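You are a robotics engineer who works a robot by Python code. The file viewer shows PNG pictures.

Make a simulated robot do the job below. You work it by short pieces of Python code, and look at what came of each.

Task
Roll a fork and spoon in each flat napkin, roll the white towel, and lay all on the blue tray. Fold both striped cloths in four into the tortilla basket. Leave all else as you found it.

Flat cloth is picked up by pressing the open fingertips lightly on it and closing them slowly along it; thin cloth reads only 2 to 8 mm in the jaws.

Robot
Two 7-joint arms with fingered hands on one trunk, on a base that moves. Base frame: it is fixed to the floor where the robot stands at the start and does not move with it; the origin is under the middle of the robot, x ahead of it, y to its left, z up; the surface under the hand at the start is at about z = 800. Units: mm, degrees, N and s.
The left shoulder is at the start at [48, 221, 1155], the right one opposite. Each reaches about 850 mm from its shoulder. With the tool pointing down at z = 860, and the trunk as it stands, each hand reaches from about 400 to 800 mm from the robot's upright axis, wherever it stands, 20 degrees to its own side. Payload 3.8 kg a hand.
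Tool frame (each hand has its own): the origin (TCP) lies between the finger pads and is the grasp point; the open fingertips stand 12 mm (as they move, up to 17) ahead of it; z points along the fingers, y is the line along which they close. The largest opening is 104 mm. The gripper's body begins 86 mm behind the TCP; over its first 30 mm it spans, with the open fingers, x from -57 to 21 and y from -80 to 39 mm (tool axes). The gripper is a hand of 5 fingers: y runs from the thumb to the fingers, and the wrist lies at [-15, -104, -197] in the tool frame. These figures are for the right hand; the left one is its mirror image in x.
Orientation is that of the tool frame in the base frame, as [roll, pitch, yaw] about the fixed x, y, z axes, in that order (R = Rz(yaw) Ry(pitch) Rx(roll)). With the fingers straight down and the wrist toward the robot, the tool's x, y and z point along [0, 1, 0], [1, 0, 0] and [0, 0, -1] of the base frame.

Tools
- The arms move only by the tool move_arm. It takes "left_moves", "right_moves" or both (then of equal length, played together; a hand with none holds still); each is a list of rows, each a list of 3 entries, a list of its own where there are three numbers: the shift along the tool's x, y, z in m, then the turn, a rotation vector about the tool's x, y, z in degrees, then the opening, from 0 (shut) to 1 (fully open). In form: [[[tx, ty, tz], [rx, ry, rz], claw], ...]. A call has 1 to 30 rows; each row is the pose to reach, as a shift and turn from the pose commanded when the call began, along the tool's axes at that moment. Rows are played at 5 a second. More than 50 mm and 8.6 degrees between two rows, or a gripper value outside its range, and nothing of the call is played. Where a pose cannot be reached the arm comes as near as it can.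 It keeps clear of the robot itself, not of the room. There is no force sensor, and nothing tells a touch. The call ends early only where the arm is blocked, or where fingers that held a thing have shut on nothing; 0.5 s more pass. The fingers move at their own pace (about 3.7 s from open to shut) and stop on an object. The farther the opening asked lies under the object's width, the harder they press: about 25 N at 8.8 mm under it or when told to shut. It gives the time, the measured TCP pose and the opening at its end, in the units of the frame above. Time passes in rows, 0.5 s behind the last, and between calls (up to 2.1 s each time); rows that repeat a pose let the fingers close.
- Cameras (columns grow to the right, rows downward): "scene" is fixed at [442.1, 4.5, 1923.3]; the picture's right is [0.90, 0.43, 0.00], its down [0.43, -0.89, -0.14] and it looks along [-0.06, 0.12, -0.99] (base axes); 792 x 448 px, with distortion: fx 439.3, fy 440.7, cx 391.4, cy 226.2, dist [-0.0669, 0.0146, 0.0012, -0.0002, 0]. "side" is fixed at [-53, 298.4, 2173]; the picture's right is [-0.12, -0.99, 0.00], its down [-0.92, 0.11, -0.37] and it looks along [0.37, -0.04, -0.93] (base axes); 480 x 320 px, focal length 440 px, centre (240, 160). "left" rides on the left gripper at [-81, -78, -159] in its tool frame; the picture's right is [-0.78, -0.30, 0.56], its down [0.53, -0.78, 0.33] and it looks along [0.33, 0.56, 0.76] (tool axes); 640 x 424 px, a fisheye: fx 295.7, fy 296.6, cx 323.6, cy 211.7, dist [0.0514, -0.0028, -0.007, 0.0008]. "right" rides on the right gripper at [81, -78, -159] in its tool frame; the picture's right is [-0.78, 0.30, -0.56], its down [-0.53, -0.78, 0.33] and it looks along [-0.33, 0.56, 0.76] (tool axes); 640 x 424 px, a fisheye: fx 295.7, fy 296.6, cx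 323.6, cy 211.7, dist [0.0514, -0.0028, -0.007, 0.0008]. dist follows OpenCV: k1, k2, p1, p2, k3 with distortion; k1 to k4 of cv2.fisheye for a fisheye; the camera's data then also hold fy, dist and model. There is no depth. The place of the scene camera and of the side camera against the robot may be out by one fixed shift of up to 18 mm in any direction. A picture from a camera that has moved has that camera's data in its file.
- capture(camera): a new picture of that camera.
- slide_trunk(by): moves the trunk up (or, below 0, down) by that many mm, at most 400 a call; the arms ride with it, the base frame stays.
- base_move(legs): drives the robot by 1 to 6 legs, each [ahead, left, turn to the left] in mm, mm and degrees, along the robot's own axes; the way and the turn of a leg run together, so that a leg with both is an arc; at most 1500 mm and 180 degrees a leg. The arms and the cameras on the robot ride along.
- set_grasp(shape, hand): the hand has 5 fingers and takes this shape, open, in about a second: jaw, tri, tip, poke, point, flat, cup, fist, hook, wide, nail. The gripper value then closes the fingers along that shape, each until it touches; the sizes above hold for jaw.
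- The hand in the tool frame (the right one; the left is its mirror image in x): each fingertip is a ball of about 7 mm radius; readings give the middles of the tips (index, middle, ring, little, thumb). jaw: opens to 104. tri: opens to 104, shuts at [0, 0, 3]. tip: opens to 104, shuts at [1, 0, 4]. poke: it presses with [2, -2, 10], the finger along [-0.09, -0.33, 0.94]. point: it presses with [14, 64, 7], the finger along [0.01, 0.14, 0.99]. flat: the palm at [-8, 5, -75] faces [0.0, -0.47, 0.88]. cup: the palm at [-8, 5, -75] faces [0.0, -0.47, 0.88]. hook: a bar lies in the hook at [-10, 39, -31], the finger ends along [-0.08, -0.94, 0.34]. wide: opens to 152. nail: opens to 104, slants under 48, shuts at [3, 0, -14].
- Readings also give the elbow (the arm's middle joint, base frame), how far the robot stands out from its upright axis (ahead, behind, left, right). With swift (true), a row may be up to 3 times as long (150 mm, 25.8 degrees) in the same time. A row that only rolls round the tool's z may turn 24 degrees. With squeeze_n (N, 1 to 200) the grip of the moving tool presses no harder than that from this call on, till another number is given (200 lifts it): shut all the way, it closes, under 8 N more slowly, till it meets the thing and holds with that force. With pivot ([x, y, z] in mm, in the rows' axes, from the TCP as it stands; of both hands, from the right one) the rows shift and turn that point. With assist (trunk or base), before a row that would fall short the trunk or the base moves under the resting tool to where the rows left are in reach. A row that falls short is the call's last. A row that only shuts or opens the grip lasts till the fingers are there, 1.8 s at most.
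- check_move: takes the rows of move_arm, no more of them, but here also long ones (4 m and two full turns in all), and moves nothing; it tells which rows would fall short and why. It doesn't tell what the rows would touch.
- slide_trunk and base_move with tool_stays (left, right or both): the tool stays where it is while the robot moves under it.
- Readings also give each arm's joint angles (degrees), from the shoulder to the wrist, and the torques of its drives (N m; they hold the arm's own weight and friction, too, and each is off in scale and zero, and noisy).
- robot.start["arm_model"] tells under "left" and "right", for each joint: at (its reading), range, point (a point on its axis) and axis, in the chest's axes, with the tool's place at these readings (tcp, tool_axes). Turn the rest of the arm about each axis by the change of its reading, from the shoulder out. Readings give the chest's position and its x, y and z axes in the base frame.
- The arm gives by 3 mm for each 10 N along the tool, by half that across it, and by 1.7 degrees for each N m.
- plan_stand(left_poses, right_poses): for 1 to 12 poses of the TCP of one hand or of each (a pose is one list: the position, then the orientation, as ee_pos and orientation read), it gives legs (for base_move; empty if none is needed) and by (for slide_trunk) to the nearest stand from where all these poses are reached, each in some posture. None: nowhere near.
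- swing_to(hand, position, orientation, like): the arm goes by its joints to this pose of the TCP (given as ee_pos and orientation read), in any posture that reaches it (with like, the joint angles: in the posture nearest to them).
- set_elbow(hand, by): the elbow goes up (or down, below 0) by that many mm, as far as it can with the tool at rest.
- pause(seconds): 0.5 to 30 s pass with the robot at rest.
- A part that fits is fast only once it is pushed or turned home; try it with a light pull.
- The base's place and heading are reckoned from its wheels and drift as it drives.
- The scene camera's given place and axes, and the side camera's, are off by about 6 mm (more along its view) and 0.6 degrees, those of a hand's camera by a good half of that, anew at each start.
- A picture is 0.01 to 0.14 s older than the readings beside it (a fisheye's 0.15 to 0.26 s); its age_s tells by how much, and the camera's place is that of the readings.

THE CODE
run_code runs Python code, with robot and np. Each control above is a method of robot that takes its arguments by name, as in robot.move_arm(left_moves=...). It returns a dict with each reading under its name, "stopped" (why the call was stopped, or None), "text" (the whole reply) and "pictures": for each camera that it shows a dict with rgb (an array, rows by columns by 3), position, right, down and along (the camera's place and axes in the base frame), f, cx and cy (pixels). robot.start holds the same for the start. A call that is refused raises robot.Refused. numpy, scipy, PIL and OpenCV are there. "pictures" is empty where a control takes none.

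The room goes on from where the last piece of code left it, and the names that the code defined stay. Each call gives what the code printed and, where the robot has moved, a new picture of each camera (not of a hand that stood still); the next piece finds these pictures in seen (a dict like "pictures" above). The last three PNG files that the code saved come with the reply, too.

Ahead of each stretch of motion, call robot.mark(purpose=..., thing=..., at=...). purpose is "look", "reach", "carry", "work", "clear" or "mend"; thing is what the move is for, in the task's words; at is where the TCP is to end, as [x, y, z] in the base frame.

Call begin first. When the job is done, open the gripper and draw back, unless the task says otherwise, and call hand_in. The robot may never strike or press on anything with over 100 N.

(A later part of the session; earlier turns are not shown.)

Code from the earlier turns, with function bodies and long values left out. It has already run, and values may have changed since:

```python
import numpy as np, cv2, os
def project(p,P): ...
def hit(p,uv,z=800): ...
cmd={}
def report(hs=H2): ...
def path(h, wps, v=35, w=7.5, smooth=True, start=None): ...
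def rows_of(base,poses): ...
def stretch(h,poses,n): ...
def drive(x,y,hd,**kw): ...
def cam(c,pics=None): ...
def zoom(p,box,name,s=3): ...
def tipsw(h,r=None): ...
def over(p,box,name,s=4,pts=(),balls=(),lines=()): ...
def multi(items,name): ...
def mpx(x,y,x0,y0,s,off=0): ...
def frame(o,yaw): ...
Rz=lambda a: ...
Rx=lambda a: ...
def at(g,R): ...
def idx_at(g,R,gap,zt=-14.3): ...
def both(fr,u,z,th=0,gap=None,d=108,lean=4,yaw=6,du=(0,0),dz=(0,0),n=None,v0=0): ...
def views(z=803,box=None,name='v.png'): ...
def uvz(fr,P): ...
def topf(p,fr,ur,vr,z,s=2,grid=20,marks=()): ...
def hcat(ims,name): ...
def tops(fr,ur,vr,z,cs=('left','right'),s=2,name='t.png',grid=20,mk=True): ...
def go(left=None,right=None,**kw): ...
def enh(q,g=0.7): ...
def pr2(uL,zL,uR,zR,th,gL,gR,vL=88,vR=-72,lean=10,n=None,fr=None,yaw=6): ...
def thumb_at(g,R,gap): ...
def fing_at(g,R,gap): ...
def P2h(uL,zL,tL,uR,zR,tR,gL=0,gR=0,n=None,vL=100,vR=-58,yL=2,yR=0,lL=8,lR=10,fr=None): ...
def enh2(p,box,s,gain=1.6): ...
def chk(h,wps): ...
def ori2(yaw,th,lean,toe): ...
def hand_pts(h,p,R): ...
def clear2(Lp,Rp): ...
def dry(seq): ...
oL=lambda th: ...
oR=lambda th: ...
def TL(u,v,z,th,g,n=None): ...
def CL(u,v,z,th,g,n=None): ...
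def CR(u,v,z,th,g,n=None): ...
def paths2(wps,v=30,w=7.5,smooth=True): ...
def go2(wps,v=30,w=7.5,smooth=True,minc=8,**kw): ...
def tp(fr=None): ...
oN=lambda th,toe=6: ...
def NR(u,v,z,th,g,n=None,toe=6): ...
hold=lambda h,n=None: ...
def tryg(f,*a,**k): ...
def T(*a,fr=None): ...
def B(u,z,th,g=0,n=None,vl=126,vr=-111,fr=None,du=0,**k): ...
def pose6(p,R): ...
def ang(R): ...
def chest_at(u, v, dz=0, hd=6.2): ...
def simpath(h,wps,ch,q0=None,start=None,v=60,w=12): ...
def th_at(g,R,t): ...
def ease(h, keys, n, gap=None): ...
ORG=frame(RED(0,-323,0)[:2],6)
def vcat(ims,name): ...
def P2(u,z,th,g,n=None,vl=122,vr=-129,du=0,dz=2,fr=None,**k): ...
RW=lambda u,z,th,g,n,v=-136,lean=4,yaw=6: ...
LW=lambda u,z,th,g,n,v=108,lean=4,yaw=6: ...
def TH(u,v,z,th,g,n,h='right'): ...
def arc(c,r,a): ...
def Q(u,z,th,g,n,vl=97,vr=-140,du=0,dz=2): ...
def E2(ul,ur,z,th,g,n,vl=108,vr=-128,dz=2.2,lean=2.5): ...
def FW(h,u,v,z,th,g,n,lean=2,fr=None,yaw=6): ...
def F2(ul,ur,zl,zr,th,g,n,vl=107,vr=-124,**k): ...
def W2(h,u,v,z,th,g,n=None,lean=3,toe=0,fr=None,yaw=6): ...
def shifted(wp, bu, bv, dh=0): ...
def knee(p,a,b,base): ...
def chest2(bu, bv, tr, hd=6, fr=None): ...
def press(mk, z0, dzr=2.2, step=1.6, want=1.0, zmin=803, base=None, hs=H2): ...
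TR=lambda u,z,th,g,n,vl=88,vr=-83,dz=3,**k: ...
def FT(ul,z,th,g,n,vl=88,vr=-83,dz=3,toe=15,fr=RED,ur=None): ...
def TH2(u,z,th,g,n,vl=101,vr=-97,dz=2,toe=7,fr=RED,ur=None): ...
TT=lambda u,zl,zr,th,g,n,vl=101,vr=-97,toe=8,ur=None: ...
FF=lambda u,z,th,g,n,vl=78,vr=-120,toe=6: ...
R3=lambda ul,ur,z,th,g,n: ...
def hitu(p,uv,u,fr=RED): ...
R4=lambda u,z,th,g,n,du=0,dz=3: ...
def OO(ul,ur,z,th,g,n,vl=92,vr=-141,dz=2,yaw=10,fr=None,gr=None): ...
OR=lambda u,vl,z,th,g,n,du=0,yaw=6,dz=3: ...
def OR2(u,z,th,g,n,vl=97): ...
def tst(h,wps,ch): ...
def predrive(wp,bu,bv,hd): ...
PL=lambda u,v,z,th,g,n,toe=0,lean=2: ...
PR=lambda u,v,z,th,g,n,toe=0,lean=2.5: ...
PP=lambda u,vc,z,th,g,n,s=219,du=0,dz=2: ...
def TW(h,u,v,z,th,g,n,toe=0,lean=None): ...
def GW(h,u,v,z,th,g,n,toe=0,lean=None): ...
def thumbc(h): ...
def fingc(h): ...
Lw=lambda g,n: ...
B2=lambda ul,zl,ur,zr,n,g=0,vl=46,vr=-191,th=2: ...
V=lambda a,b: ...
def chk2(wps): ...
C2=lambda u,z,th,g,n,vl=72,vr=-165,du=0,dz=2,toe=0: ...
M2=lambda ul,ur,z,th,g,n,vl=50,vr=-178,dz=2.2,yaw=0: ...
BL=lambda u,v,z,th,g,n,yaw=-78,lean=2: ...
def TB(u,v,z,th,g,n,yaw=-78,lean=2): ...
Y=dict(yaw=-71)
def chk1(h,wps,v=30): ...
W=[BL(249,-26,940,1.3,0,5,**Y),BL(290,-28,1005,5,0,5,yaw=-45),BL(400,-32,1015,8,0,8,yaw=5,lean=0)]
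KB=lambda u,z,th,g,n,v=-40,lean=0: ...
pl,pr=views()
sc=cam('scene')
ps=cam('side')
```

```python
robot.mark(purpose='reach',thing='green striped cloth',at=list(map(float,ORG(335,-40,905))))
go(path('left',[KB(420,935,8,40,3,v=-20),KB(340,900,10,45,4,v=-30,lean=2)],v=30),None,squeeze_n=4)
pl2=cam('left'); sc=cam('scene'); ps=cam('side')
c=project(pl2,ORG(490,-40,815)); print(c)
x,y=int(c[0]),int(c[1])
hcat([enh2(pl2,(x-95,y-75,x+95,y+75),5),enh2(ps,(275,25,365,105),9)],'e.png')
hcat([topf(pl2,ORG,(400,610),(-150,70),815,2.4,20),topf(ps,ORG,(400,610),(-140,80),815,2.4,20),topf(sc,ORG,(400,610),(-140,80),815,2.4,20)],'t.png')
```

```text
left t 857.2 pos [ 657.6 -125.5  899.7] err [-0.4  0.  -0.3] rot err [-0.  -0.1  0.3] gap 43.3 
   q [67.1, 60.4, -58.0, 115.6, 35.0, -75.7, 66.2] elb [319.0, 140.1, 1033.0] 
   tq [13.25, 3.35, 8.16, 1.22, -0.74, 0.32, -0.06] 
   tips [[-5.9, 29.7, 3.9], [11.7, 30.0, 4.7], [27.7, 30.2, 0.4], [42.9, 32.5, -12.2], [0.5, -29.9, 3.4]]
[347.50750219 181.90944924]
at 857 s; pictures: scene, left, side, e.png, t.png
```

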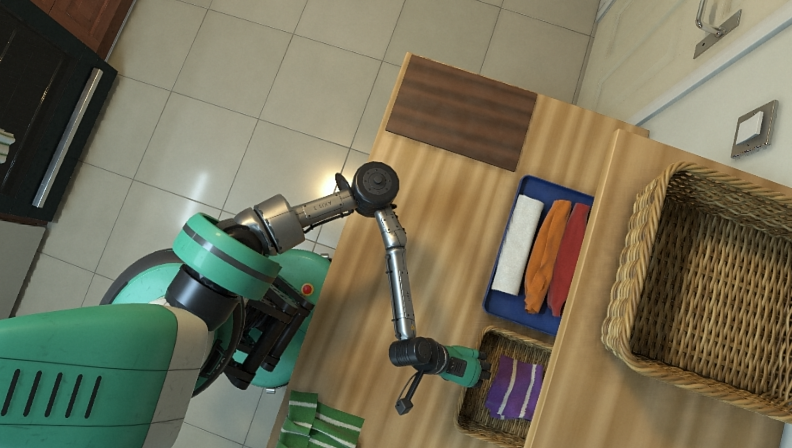

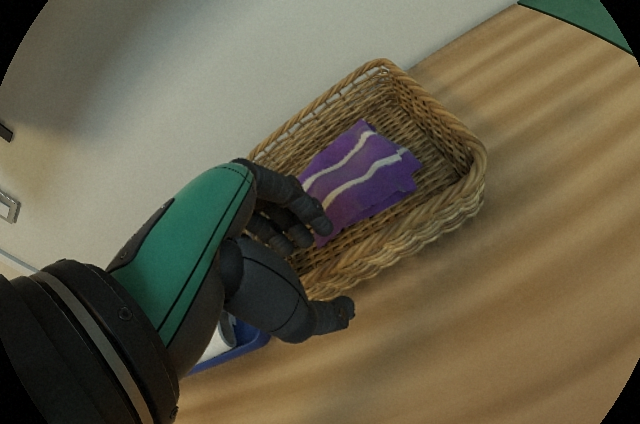

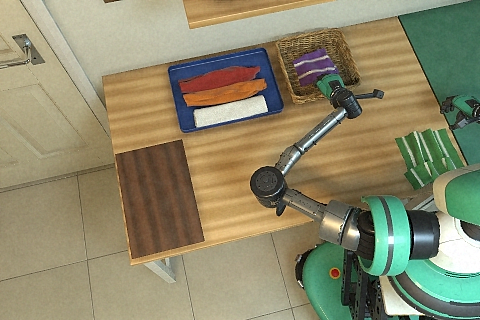

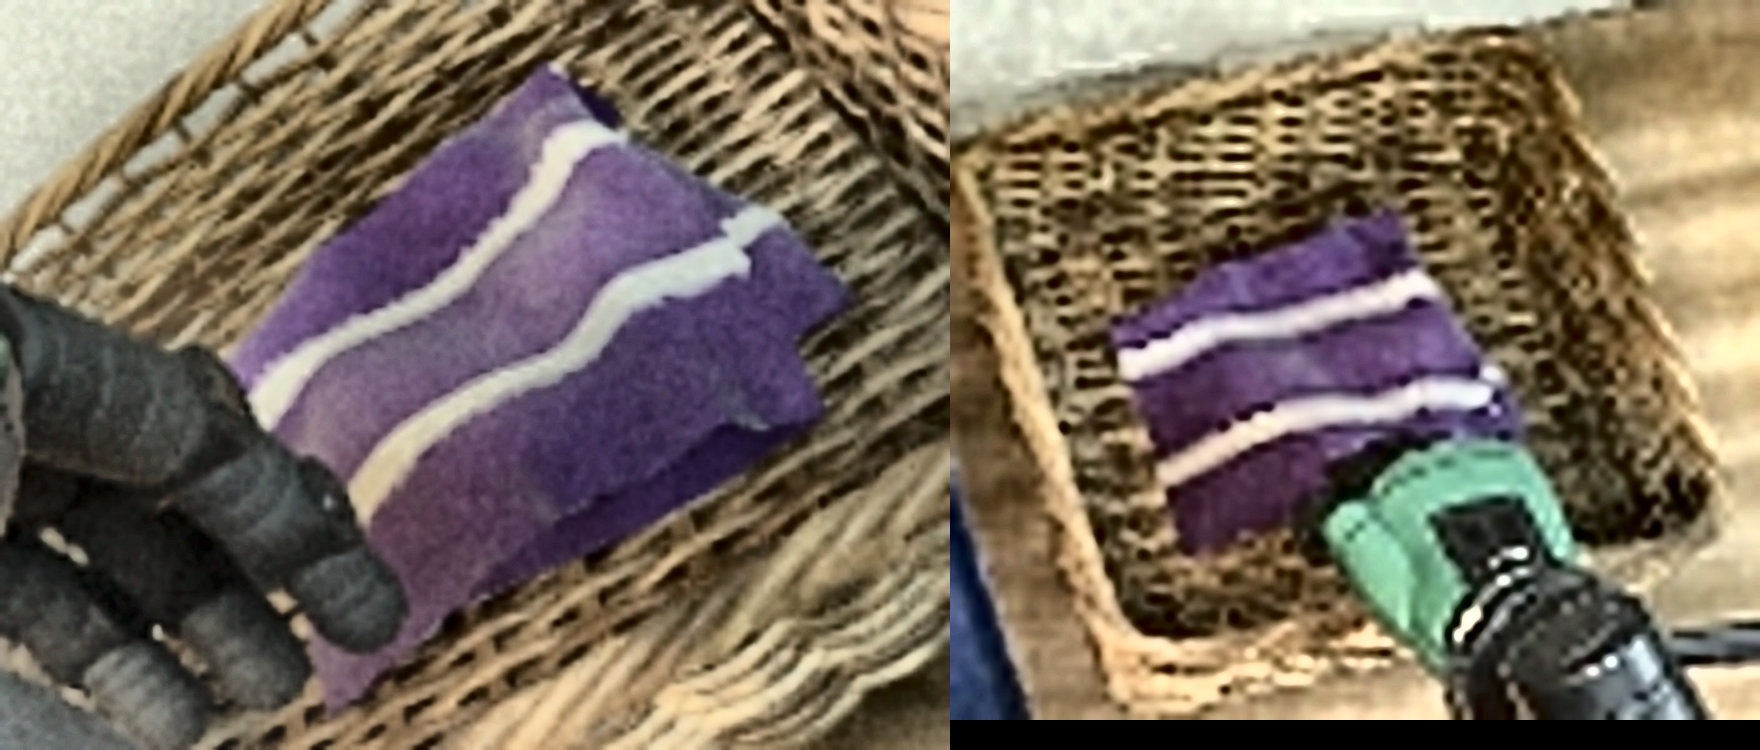

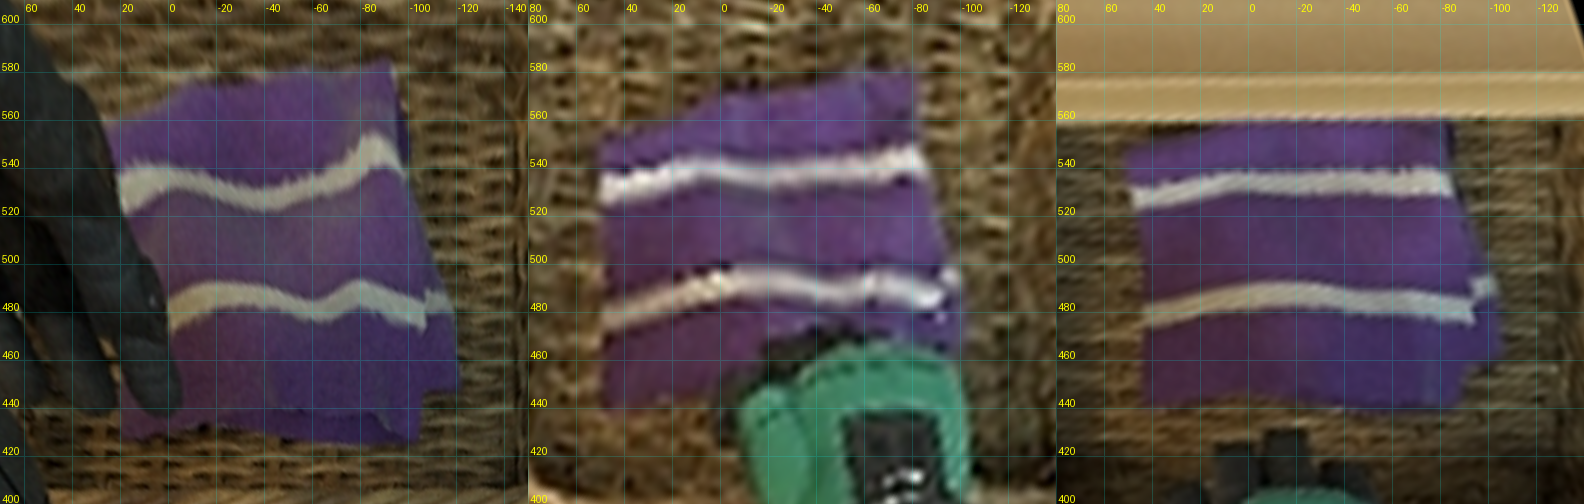

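```python
pr=cam('right')
hcat([topf(pr,ORG,(-50,220),(-450,-190),802,3,20),topf(ps,ORG,(-50,220),(-450,-190),802,3,20)],'t.png')
for nm,uv in (('FL',(134,194)),('FR',(303,297)),('flapL',(31,315))): print(nm,uvz(ORG,hit(pr,uv,802)).round(1))
```

```text
FL [ 172.1 -233.8  802. ]
FR [ 165.4 -415.5  802. ]
flapL [  41.1 -212.3  802. ]
at 857 s; pictures: t.png
```

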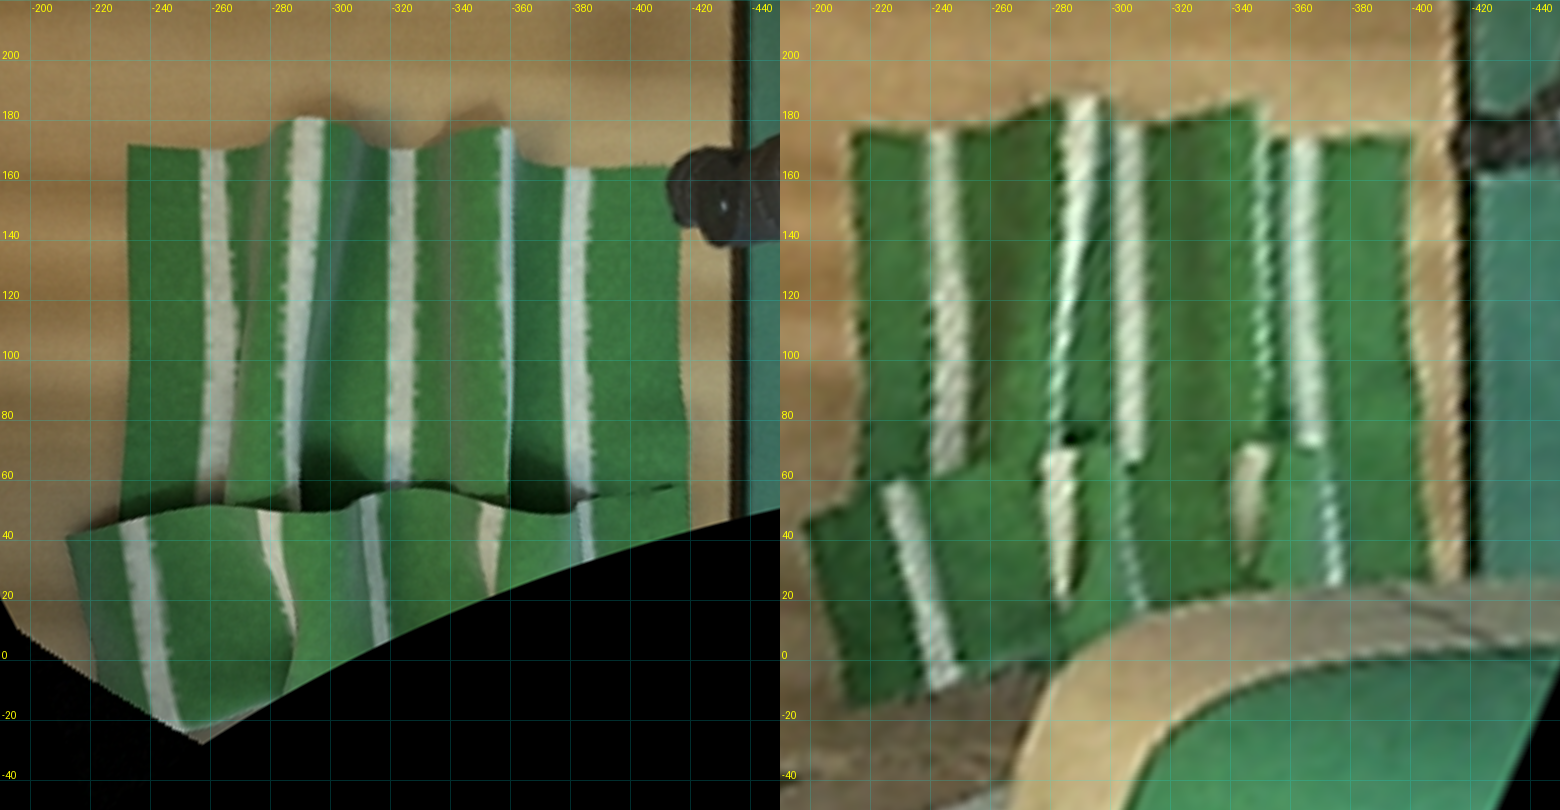

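```python
G2=lambda ul,ur,z,th,g,n,vl,vr,toe=0,dz=2.2:[PL(ul,vl,z,th,g,n,toe=toe),PR(ur,vr,z+dz,th,g,n,toe=toe)]
def G2o(ul,ur,z,th,g,n,vl,vr,toe=0,dz=2.2):
    return [W2('left',ul,vl,z,th,g,n,lean=2,yaw=5-toe),W2('right',ur,vr,z+dz,th,g,n,lean=2.5,yaw=5+toe)]
for toe in (16,20,24): 
    w=G2o(140,137,810,1,38,3,-246,-397,toe); print(toe,clear2(w[0],w[1]))
W=[[PL(230,-170,870,4,42,5,toe=10),PR(155,-392,880,0,42,5,toe=10)],G2o(140,137,835,1,38,4,-246,-397,22),G2o(140,137,809,1,38,2,-246,-397,22),G2o(140,137,840,1,0,2,-185,-400,8),G2o(100,100,950,-4,0,4,-125,-350,0),G2o(66,66,1062,-8,0,4,-75,-300,0),G2o(270,270,835,2,0,10,-75,-300,0),G2o(288,288,810,1,0,3,-75,-300,0),G2o(188,188,810,1,0,3,-75,-300,0)]
chk2(W)
```

```text
16 -0.19075382598185087
20 15.024828444939509
24 30.67749097106781
45 rows; clear 18 left hand would fall short: row 16, 17 (row 16: joint 4, 6 at its end (1 is at the shoulder); short by 42.0 mm and 1.0 degrees; another posture of the arm reaches the last pose; with assist the robot looks for a place from which the rows are in reach)
left fingertips at the last pose, as now bent (base frame): [[541.0, -190.0, 807.0], [540.0, -172.0, 806.0], [539.0, -157.0, 810.0], [539.0, -140.0, 821.0], [481.0, -189.0, 807.0]]
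right fingertips at the last pose, as now bent (base frame): [[563.0, -401.0, 809.0], [565.0, -418.0, 808.0], [567.0, -435.0, 811.0], [570.0, -451.0, 823.0], [505.0, -413.0, 809.0]]
at 857 s; pictures: scene, side
```

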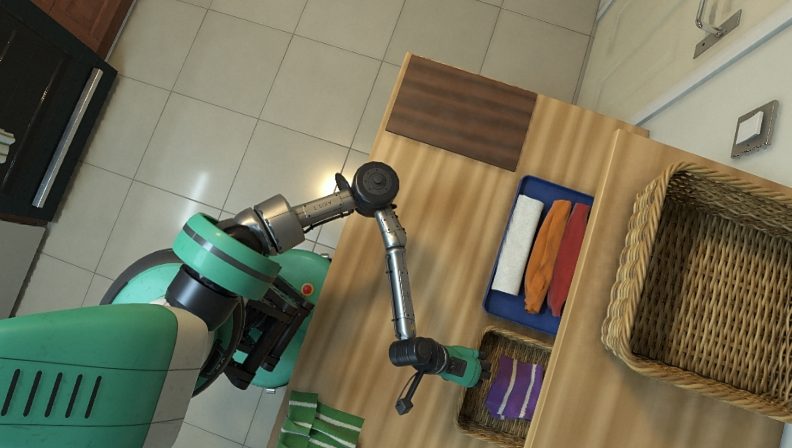

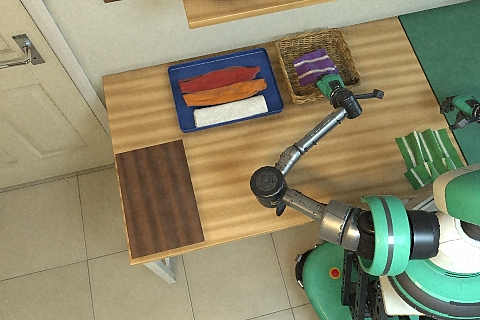

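```python
def chk2s(wps):
    A,B=paths2(wps); n=len(A); idx=sorted(set(np.linspace(0,n-1,min(n,30)).round().astype(int)))
    r=robot.check_move(left_moves=rows_of(cmd['left'],[A[i] for i in idx]),right_moves=rows_of(cmd['right'],[B[i] for i in idx]))
    return r['text'].split('\nleft fingertips')[0][:150]
for u,vl,th,z in [(70,-130,0,1050),(70,-160,0,1050),(85,-130,0,1050),(70,-160,8,1050),(70,-185,0,1050),(100,-100,0,1050),(70,-130,-8,1040)]:
    W2_=W[:4]+[G2o((u+140)/2,(u+140)/2,950,th/2,0,4,(vl-185)/2,(vl-185)/2-225,0),G2o(u,u,z,th,0,6,vl,vl-225,0),G2o(270,270,835,2,0,10,vl,vl-225,0)]
    print(u,vl,th,z,chk2s(W2_))
```

```text
70 -130 0 1050 every row is in reach
70 -160 0 1050 every row is in reach
85 -130 0 1050 every row is in reach
70 -160 8 1050 every row is in reach
70 -185 0 1050 every row is in reach
100 -100 0 1050 every row is in reach
70 -130 -8 1040 every row is in reach
at 857 s; pictures: scene, side
```

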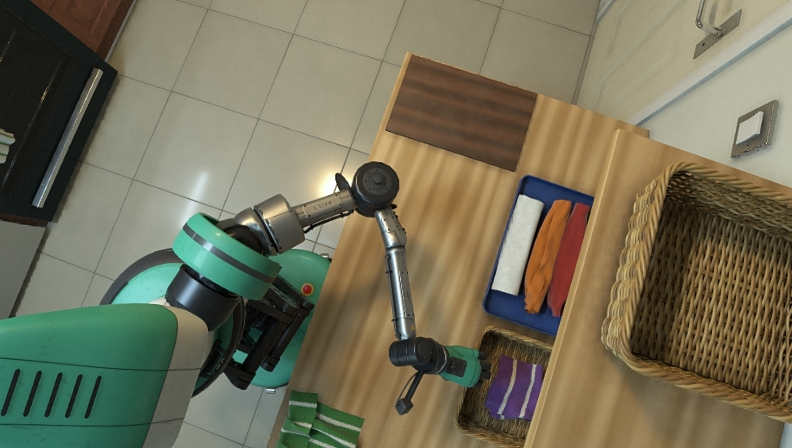

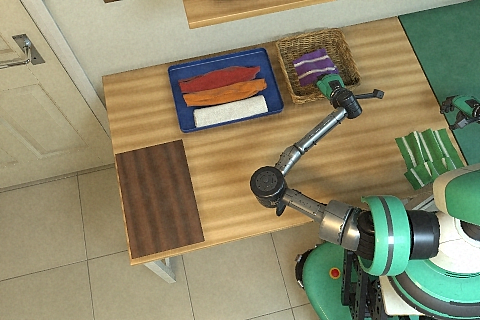

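```python
robot.mark(purpose='reach',thing='green striped cloth',at=list(map(float,ORG(140,-246,832))))
go2([[PL(230,-165,875,4,42,5,toe=10),PR(152,-392,875,0,42,5,toe=12)],G2o(138,135,832,1,38,5,-246,-397,22)],squeeze_n=4,quiet=True)
pl,pr=views()
tops(ORG,(40,220),(-450,-190),802,s=3); tp(ORG); report()
```

```text
left [[159.4, -263.1, 830.0], [166.0, -247.8, 828.7], [171.7, -231.5, 832.4], [113.5, -236.1, 828.8]]
right [[154.4, -382.2, 830.7], [162.2, -397.8, 829.7], [169.1, -412.3, 832.5], [109.1, -406.5, 829.9]]
left t 859.9 pos [ 479.5 -362.3  832.4] err [-0.2 -0.8  0.4] rot err [-0.1  0.1  0. ] gap 38.0 
   q [65.1, 30.5, -73.8, 124.2, 26.5, -91.1, 72.6] elb [377.1, 13.9, 963.9] 
   tq [11.74, -0.13, 6.41, 2.62, -0.79, 0.13, 0.02] 
   tips [[-6.4, 26.3, 3.0], [10.3, 26.4, 3.7], [27.4, 25.3, -0.6], [42.8, 28.7, -12.2], [0.5, -26.5, 3.2]]
right t 859.9 pos [ 491.4 -512.1  833.7] err [-1.1 -0.2 -0.5] rot err [-0.1  0.   0.2] gap 38.8 
   q [89.7, 71.1, -93.4, 124.8, 64.8, -45.0, 27.6] elb [164.9, -798.0, 1086.9] 
   tq [7.35, 0.84, 9.68, -0.54, -0.32, 0.23, 0.03] 
   tips [[6.3, 24.5, 3.7], [-11.1, 26.1, 3.9], [-27.0, 27.3, 0.5], [-42.5, 28.7, -11.9], [0.0, -26.6, 3.4]]
at 860 s; pictures: scene, right, left, side, v.png, t.png
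```

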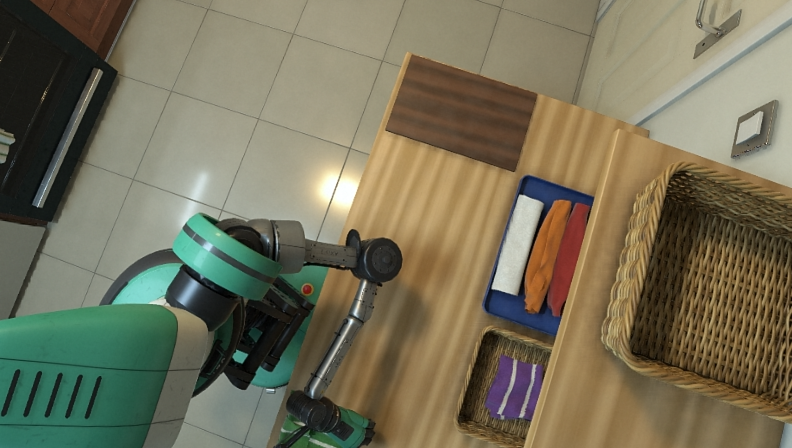

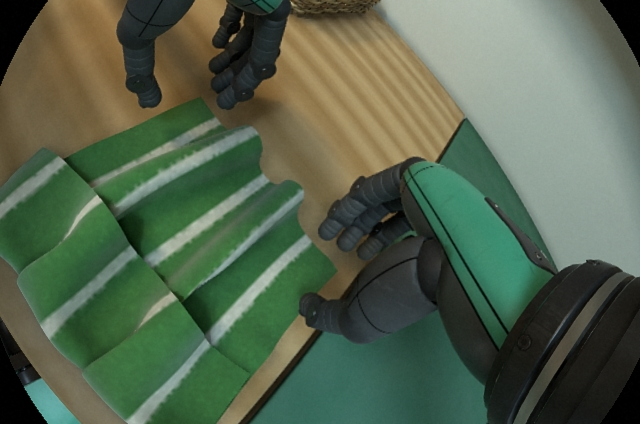

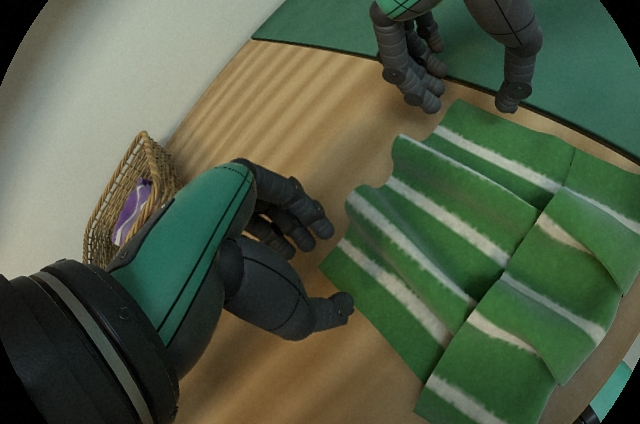

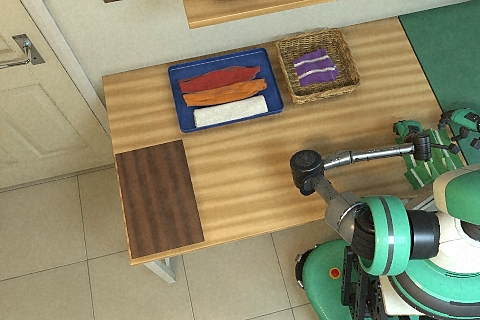

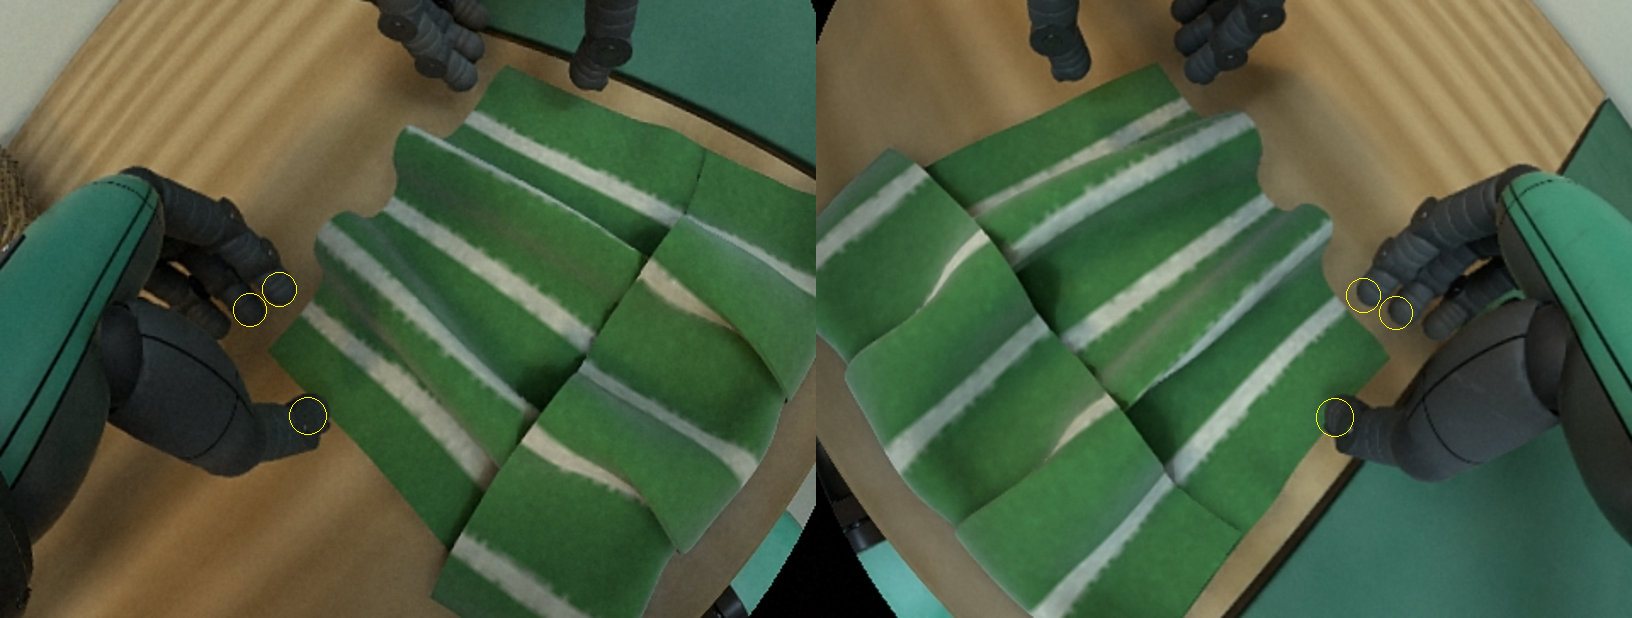

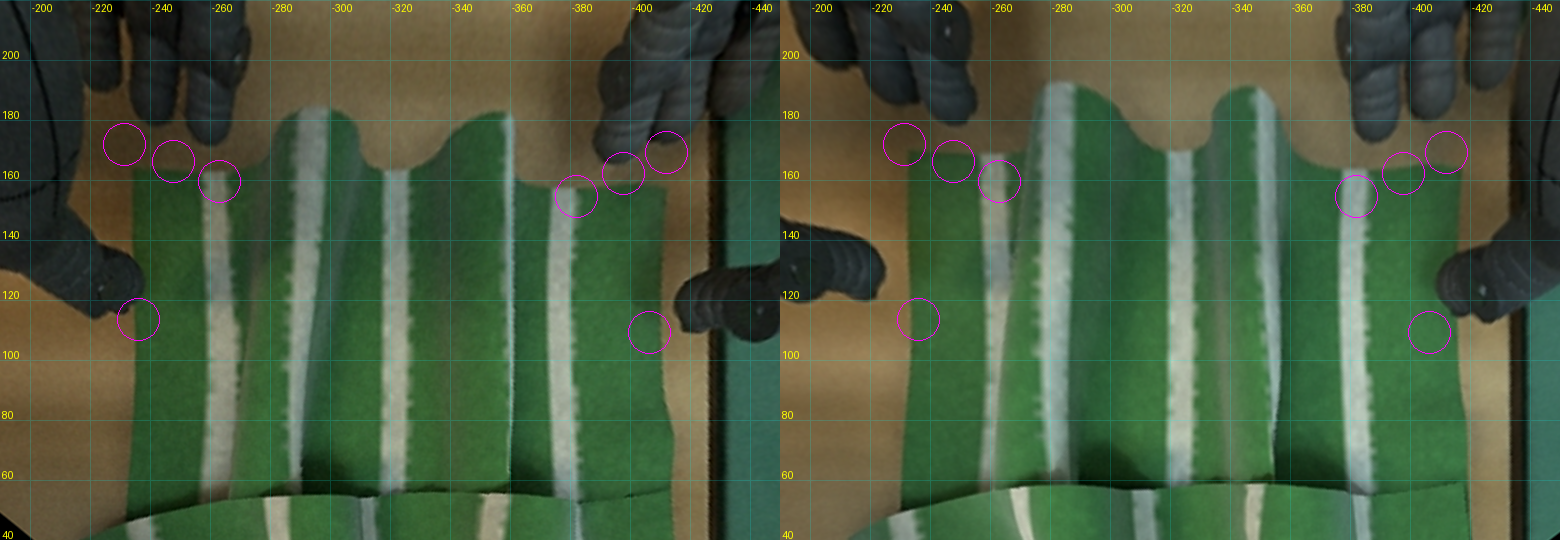

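```python
mk=lambda zl,zr,n,g=38:[W2('left',134,-253,zl,1,g,n,lean=2,yaw=-17),W2('right',135,-397,zr,1,g,n,lean=2.5,yaw=27)]
go2([mk(815,817,3)],quiet=True)
zl,zr=press(lambda a,b,n:mk(a,b,1),810.6,dzr=2.2,step=1.4,want=1.2)
go2([mk(zl,zr,7,0)],squeeze_n=4,quiet=True); report()
robot.mark(purpose='work',thing='green striped cloth',at=list(map(float,ORG(140,-182,845))))
go2([mk(zl,zr,3,0),mk(zl+4,zr+4,1,0),G2o(136,137,830,1,0,3,-232,-397,17),G2o(138,138,848,1,0,5,-182,-397,5)],squeeze_n=8)
pl,pr=views()
tops(ORG,(-20,220),(-450,-150),802,s=2.6); tp(ORG)
```

```text
810.6 812.8 {'left': np.float64(0.6), 'right': np.float64(0.4)} [11.54, 6.63]
809.6 811.4 {'left': np.float64(1.4), 'right': np.float64(1.5)} [10.88, 6.42]
left t 864.2 pos [ 476.5 -369.2  810.4] err [ 0.  -0.4  0.8] rot err [-0.2  0.2  0.1] gap 25.5 
   q [63.2, 29.4, -75.9, 122.2, 23.4, -89.3, 73.5] elb [372.9, 9.0, 953.9] 
   tq [11.63, -0.04, 6.07, 2.89, -0.72, 0.12, -0.02] 
   tips [[-5.7, 16.7, 2.8], [10.7, 18.9, 2.3], [27.4, 16.0, 0.3], [41.8, 17.7, -12.3], [-1.5, -16.3, 2.3]]
right t 864.2 pos [ 491.7 -512.6  812.3] err [-0.8 -0.7  0.9] rot err [-0.2  0.1  0.1] gap 24.7 
   q [87.1, 70.3, -94.4, 123.5, 61.5, -42.8, 28.6] elb [168.1, -797.0, 1080.0] 
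   tq [6.93, 1.85, 9.01, -0.24, -0.34, 0.14, -0.02] 
   tips [[6.3, 16.5, 2.9], [-11.1, 19.0, 3.0], [-26.8, 14.7, 0.1], [-43.1, 16.9, -11.9], [1.5, -16.8, 1.2]]
left t 867.1 pos [ 472.4 -297.8  848.9] err [-0.6  0.   0.9] rot err [-0.3  0.   0. ] gap 6.1 
   q [62.1, 36.7, -69.8, 132.6, 24.9, -103.6, 84.7] elb [362.2, 45.0, 964.9] 
   tq [11.62, 0.62, 6.09, 2.52, -0.7, -0.03, -0.06] 
   tips [[-6.2, 8.5, 4.6], [10.9, 6.6, 3.3], [27.2, 4.9, -0.3], [42.2, 6.4, -12.1], [-0.3, -5.5, 0.9]]
right t 867.1 pos [ 495.4 -511.6  851. ] err [-0.1  0.   0.8] rot err [ 0.2 -0.3  0. ] gap 4.9 
   q [90.5, 69.6, -92.2, 129.4, 51.3, -55.5, 54.3] elb [172.9, -796.1, 1088.1] 
   tq [7.06, 2.13, 9.46, -0.29, -0.61, 0.04, -0.03] 
   tips [[5.8, 7.7, 2.4], [-11.5, 6.5, 2.7], [-27.0, 4.5, -0.1], [-43.0, 5.8, -12.1], [0.2, -4.8, 1.4]]
left [[145.2, -189.2, 844.7], [145.1, -171.9, 845.3], [145.1, -155.4, 848.2], [131.9, -181.7, 847.9]]
right [[145.2, -390.5, 849.0], [145.3, -407.8, 847.9], [144.3, -423.5, 850.0], [133.1, -397.0, 849.5]]
at 867 s; pictures: scene, right, left, side, v.png, t.png
```

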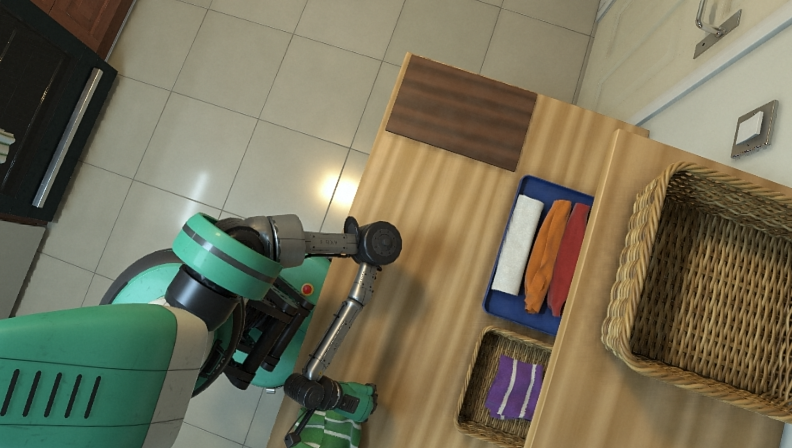

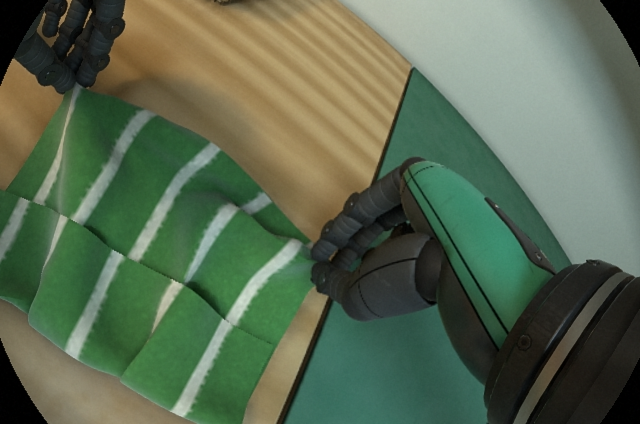

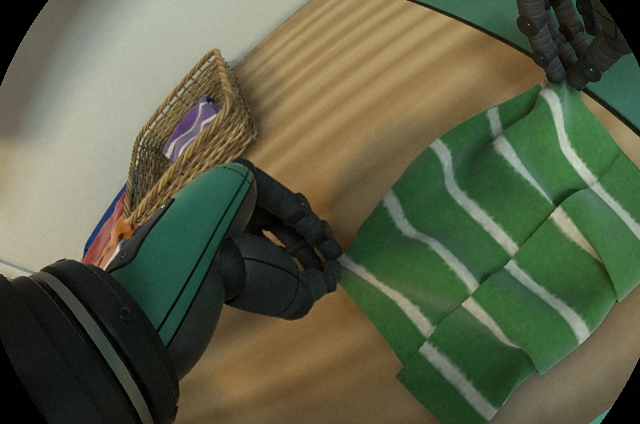

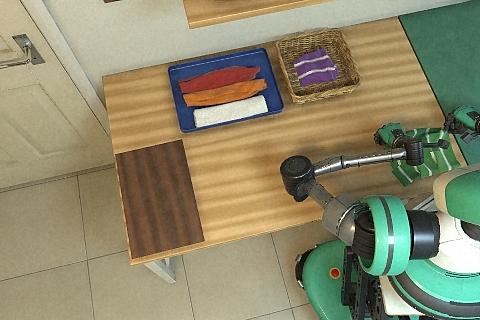

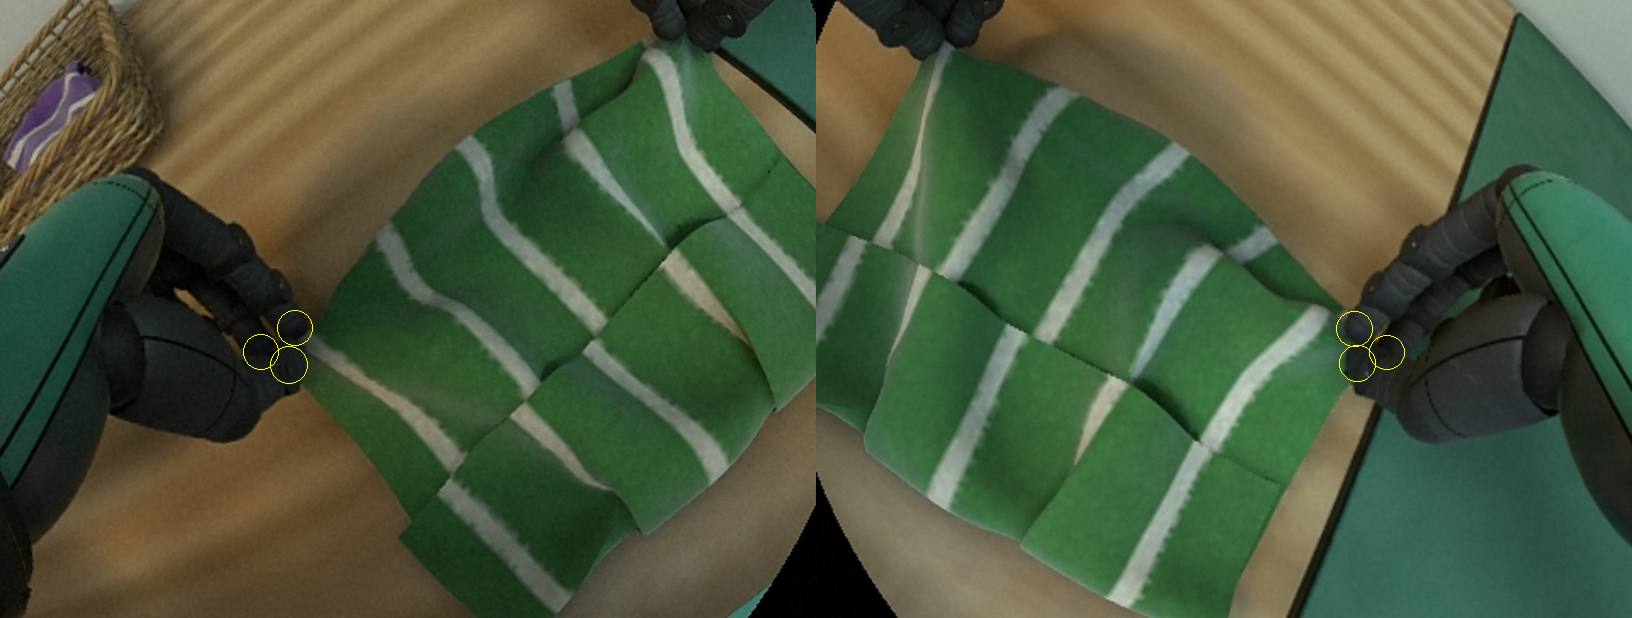

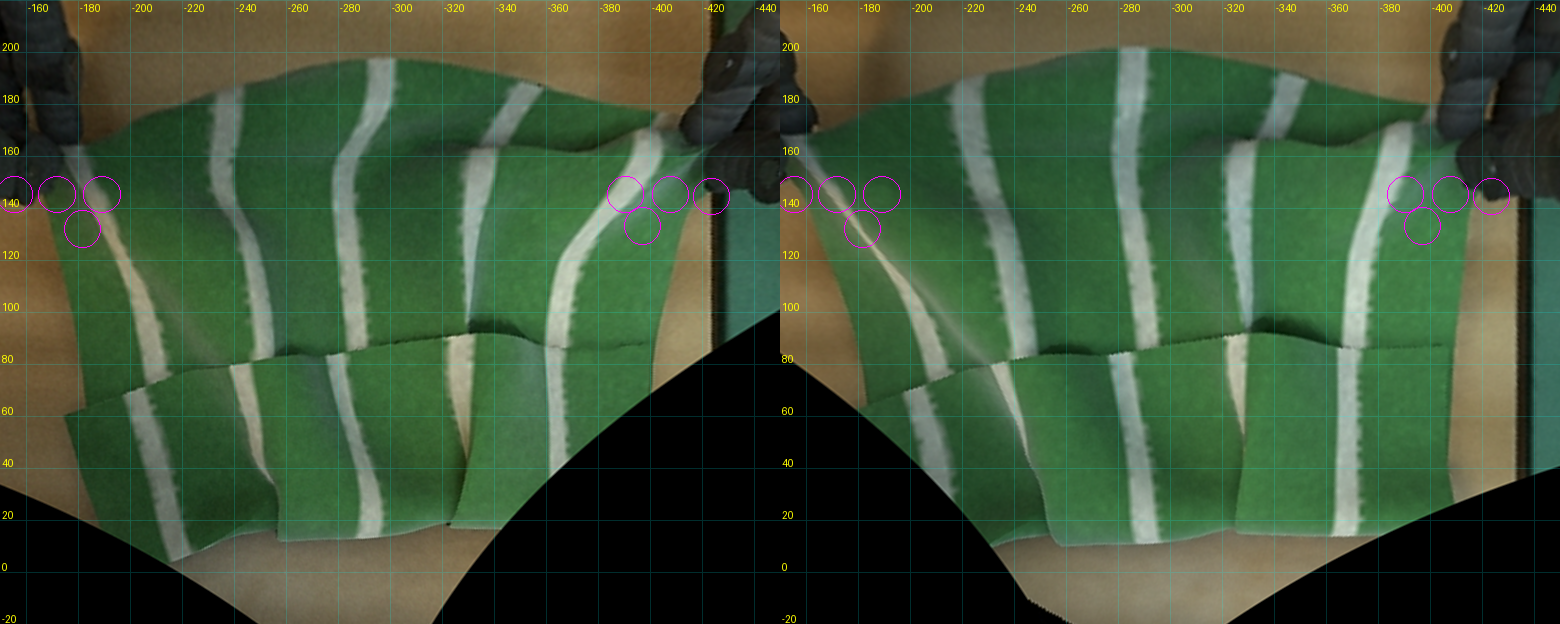

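```python
robot.mark(purpose='work',thing='green striped cloth',at=list(map(float,ORG(70,-132,1056))))
W=[G2o(112,112,950,0,0,3,-160,-376,1),G2o(70,70,1056,0,0,4,-132,-348,0)]
chk2(W); go2(W,squeeze_n=8)
pl,pr=views(); tp(ORG)
hcat([enh2(pl,(330,60,640,360),2.7),enh2(pr,(20,60,330,360),2.7)],'e.png')
```

```text
8 rows; clear 10 every row is in reach
left fingertips at the last pose, as now bent (base frame): [[409.0, -260.0, 1052.0], [406.0, -243.0, 1053.0], [401.0, -228.0, 1055.0], [402.0, -211.0, 1067.0], [396.0, -255.0, 1055.0]]
right fingertips at the last pose, as now bent (base frame): [[430.0, -463.0, 1054.0], [430.0, -480.0, 1055.0], [429.0, -497.0, 1057.0], [432.0, -513.0, 1068.0], [417.0, -471.0, 1057.0]]
left t 869.7 pos [ 400.3 -255.1 1056.8] err [0.1 0.1 0.8] rot err [ 0.  -0.1 -0.3] gap 3.0 
   q [112.7, 41.8, -66.9, 141.2, 83.6, -113.7, 106.0] elb [390.1, 63.1, 1173.9] 
   tq [10.48, -0.26, 5.16, -2.87, -0.74, -0.34, -0.05] 
   tips [[-6.2, 8.5, 4.6], [11.9, 5.7, 2.9], [27.6, 3.3, 0.1], [43.2, 4.9, -12.5], [-0.2, -4.1, 0.9]]
right t 869.7 pos [ 422.1 -470.2 1058.7] err [-0.7 -0.2  0.5] rot err [-0.   0.1  0. ] gap 4.6 
   q [114.4, 65.2, -72.2, 138.2, 85.3, -86.2, 62.5] elb [187.9, -788.0, 1157.2] 
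   tq [5.7, -1.03, 7.22, -3.71, -0.75, 0.05, -0.03] 
   tips [[7.4, 7.7, 4.4], [-11.5, 6.5, 2.7], [-27.0, 4.5, -0.1], [-42.9, 3.8, -11.5], [0.2, -4.8, 1.4]]
left [[78.5, -138.5, 1052.4], [76.1, -120.3, 1053.5], [74.1, -104.4, 1055.7], [66.0, -132.1, 1055.9]]
right [[77.2, -340.7, 1054.6], [75.6, -359.6, 1055.5], [73.4, -375.2, 1057.6], [64.5, -347.8, 1057.3]]
at 870 s; pictures: scene, right, left, side, v.png, e.png
```

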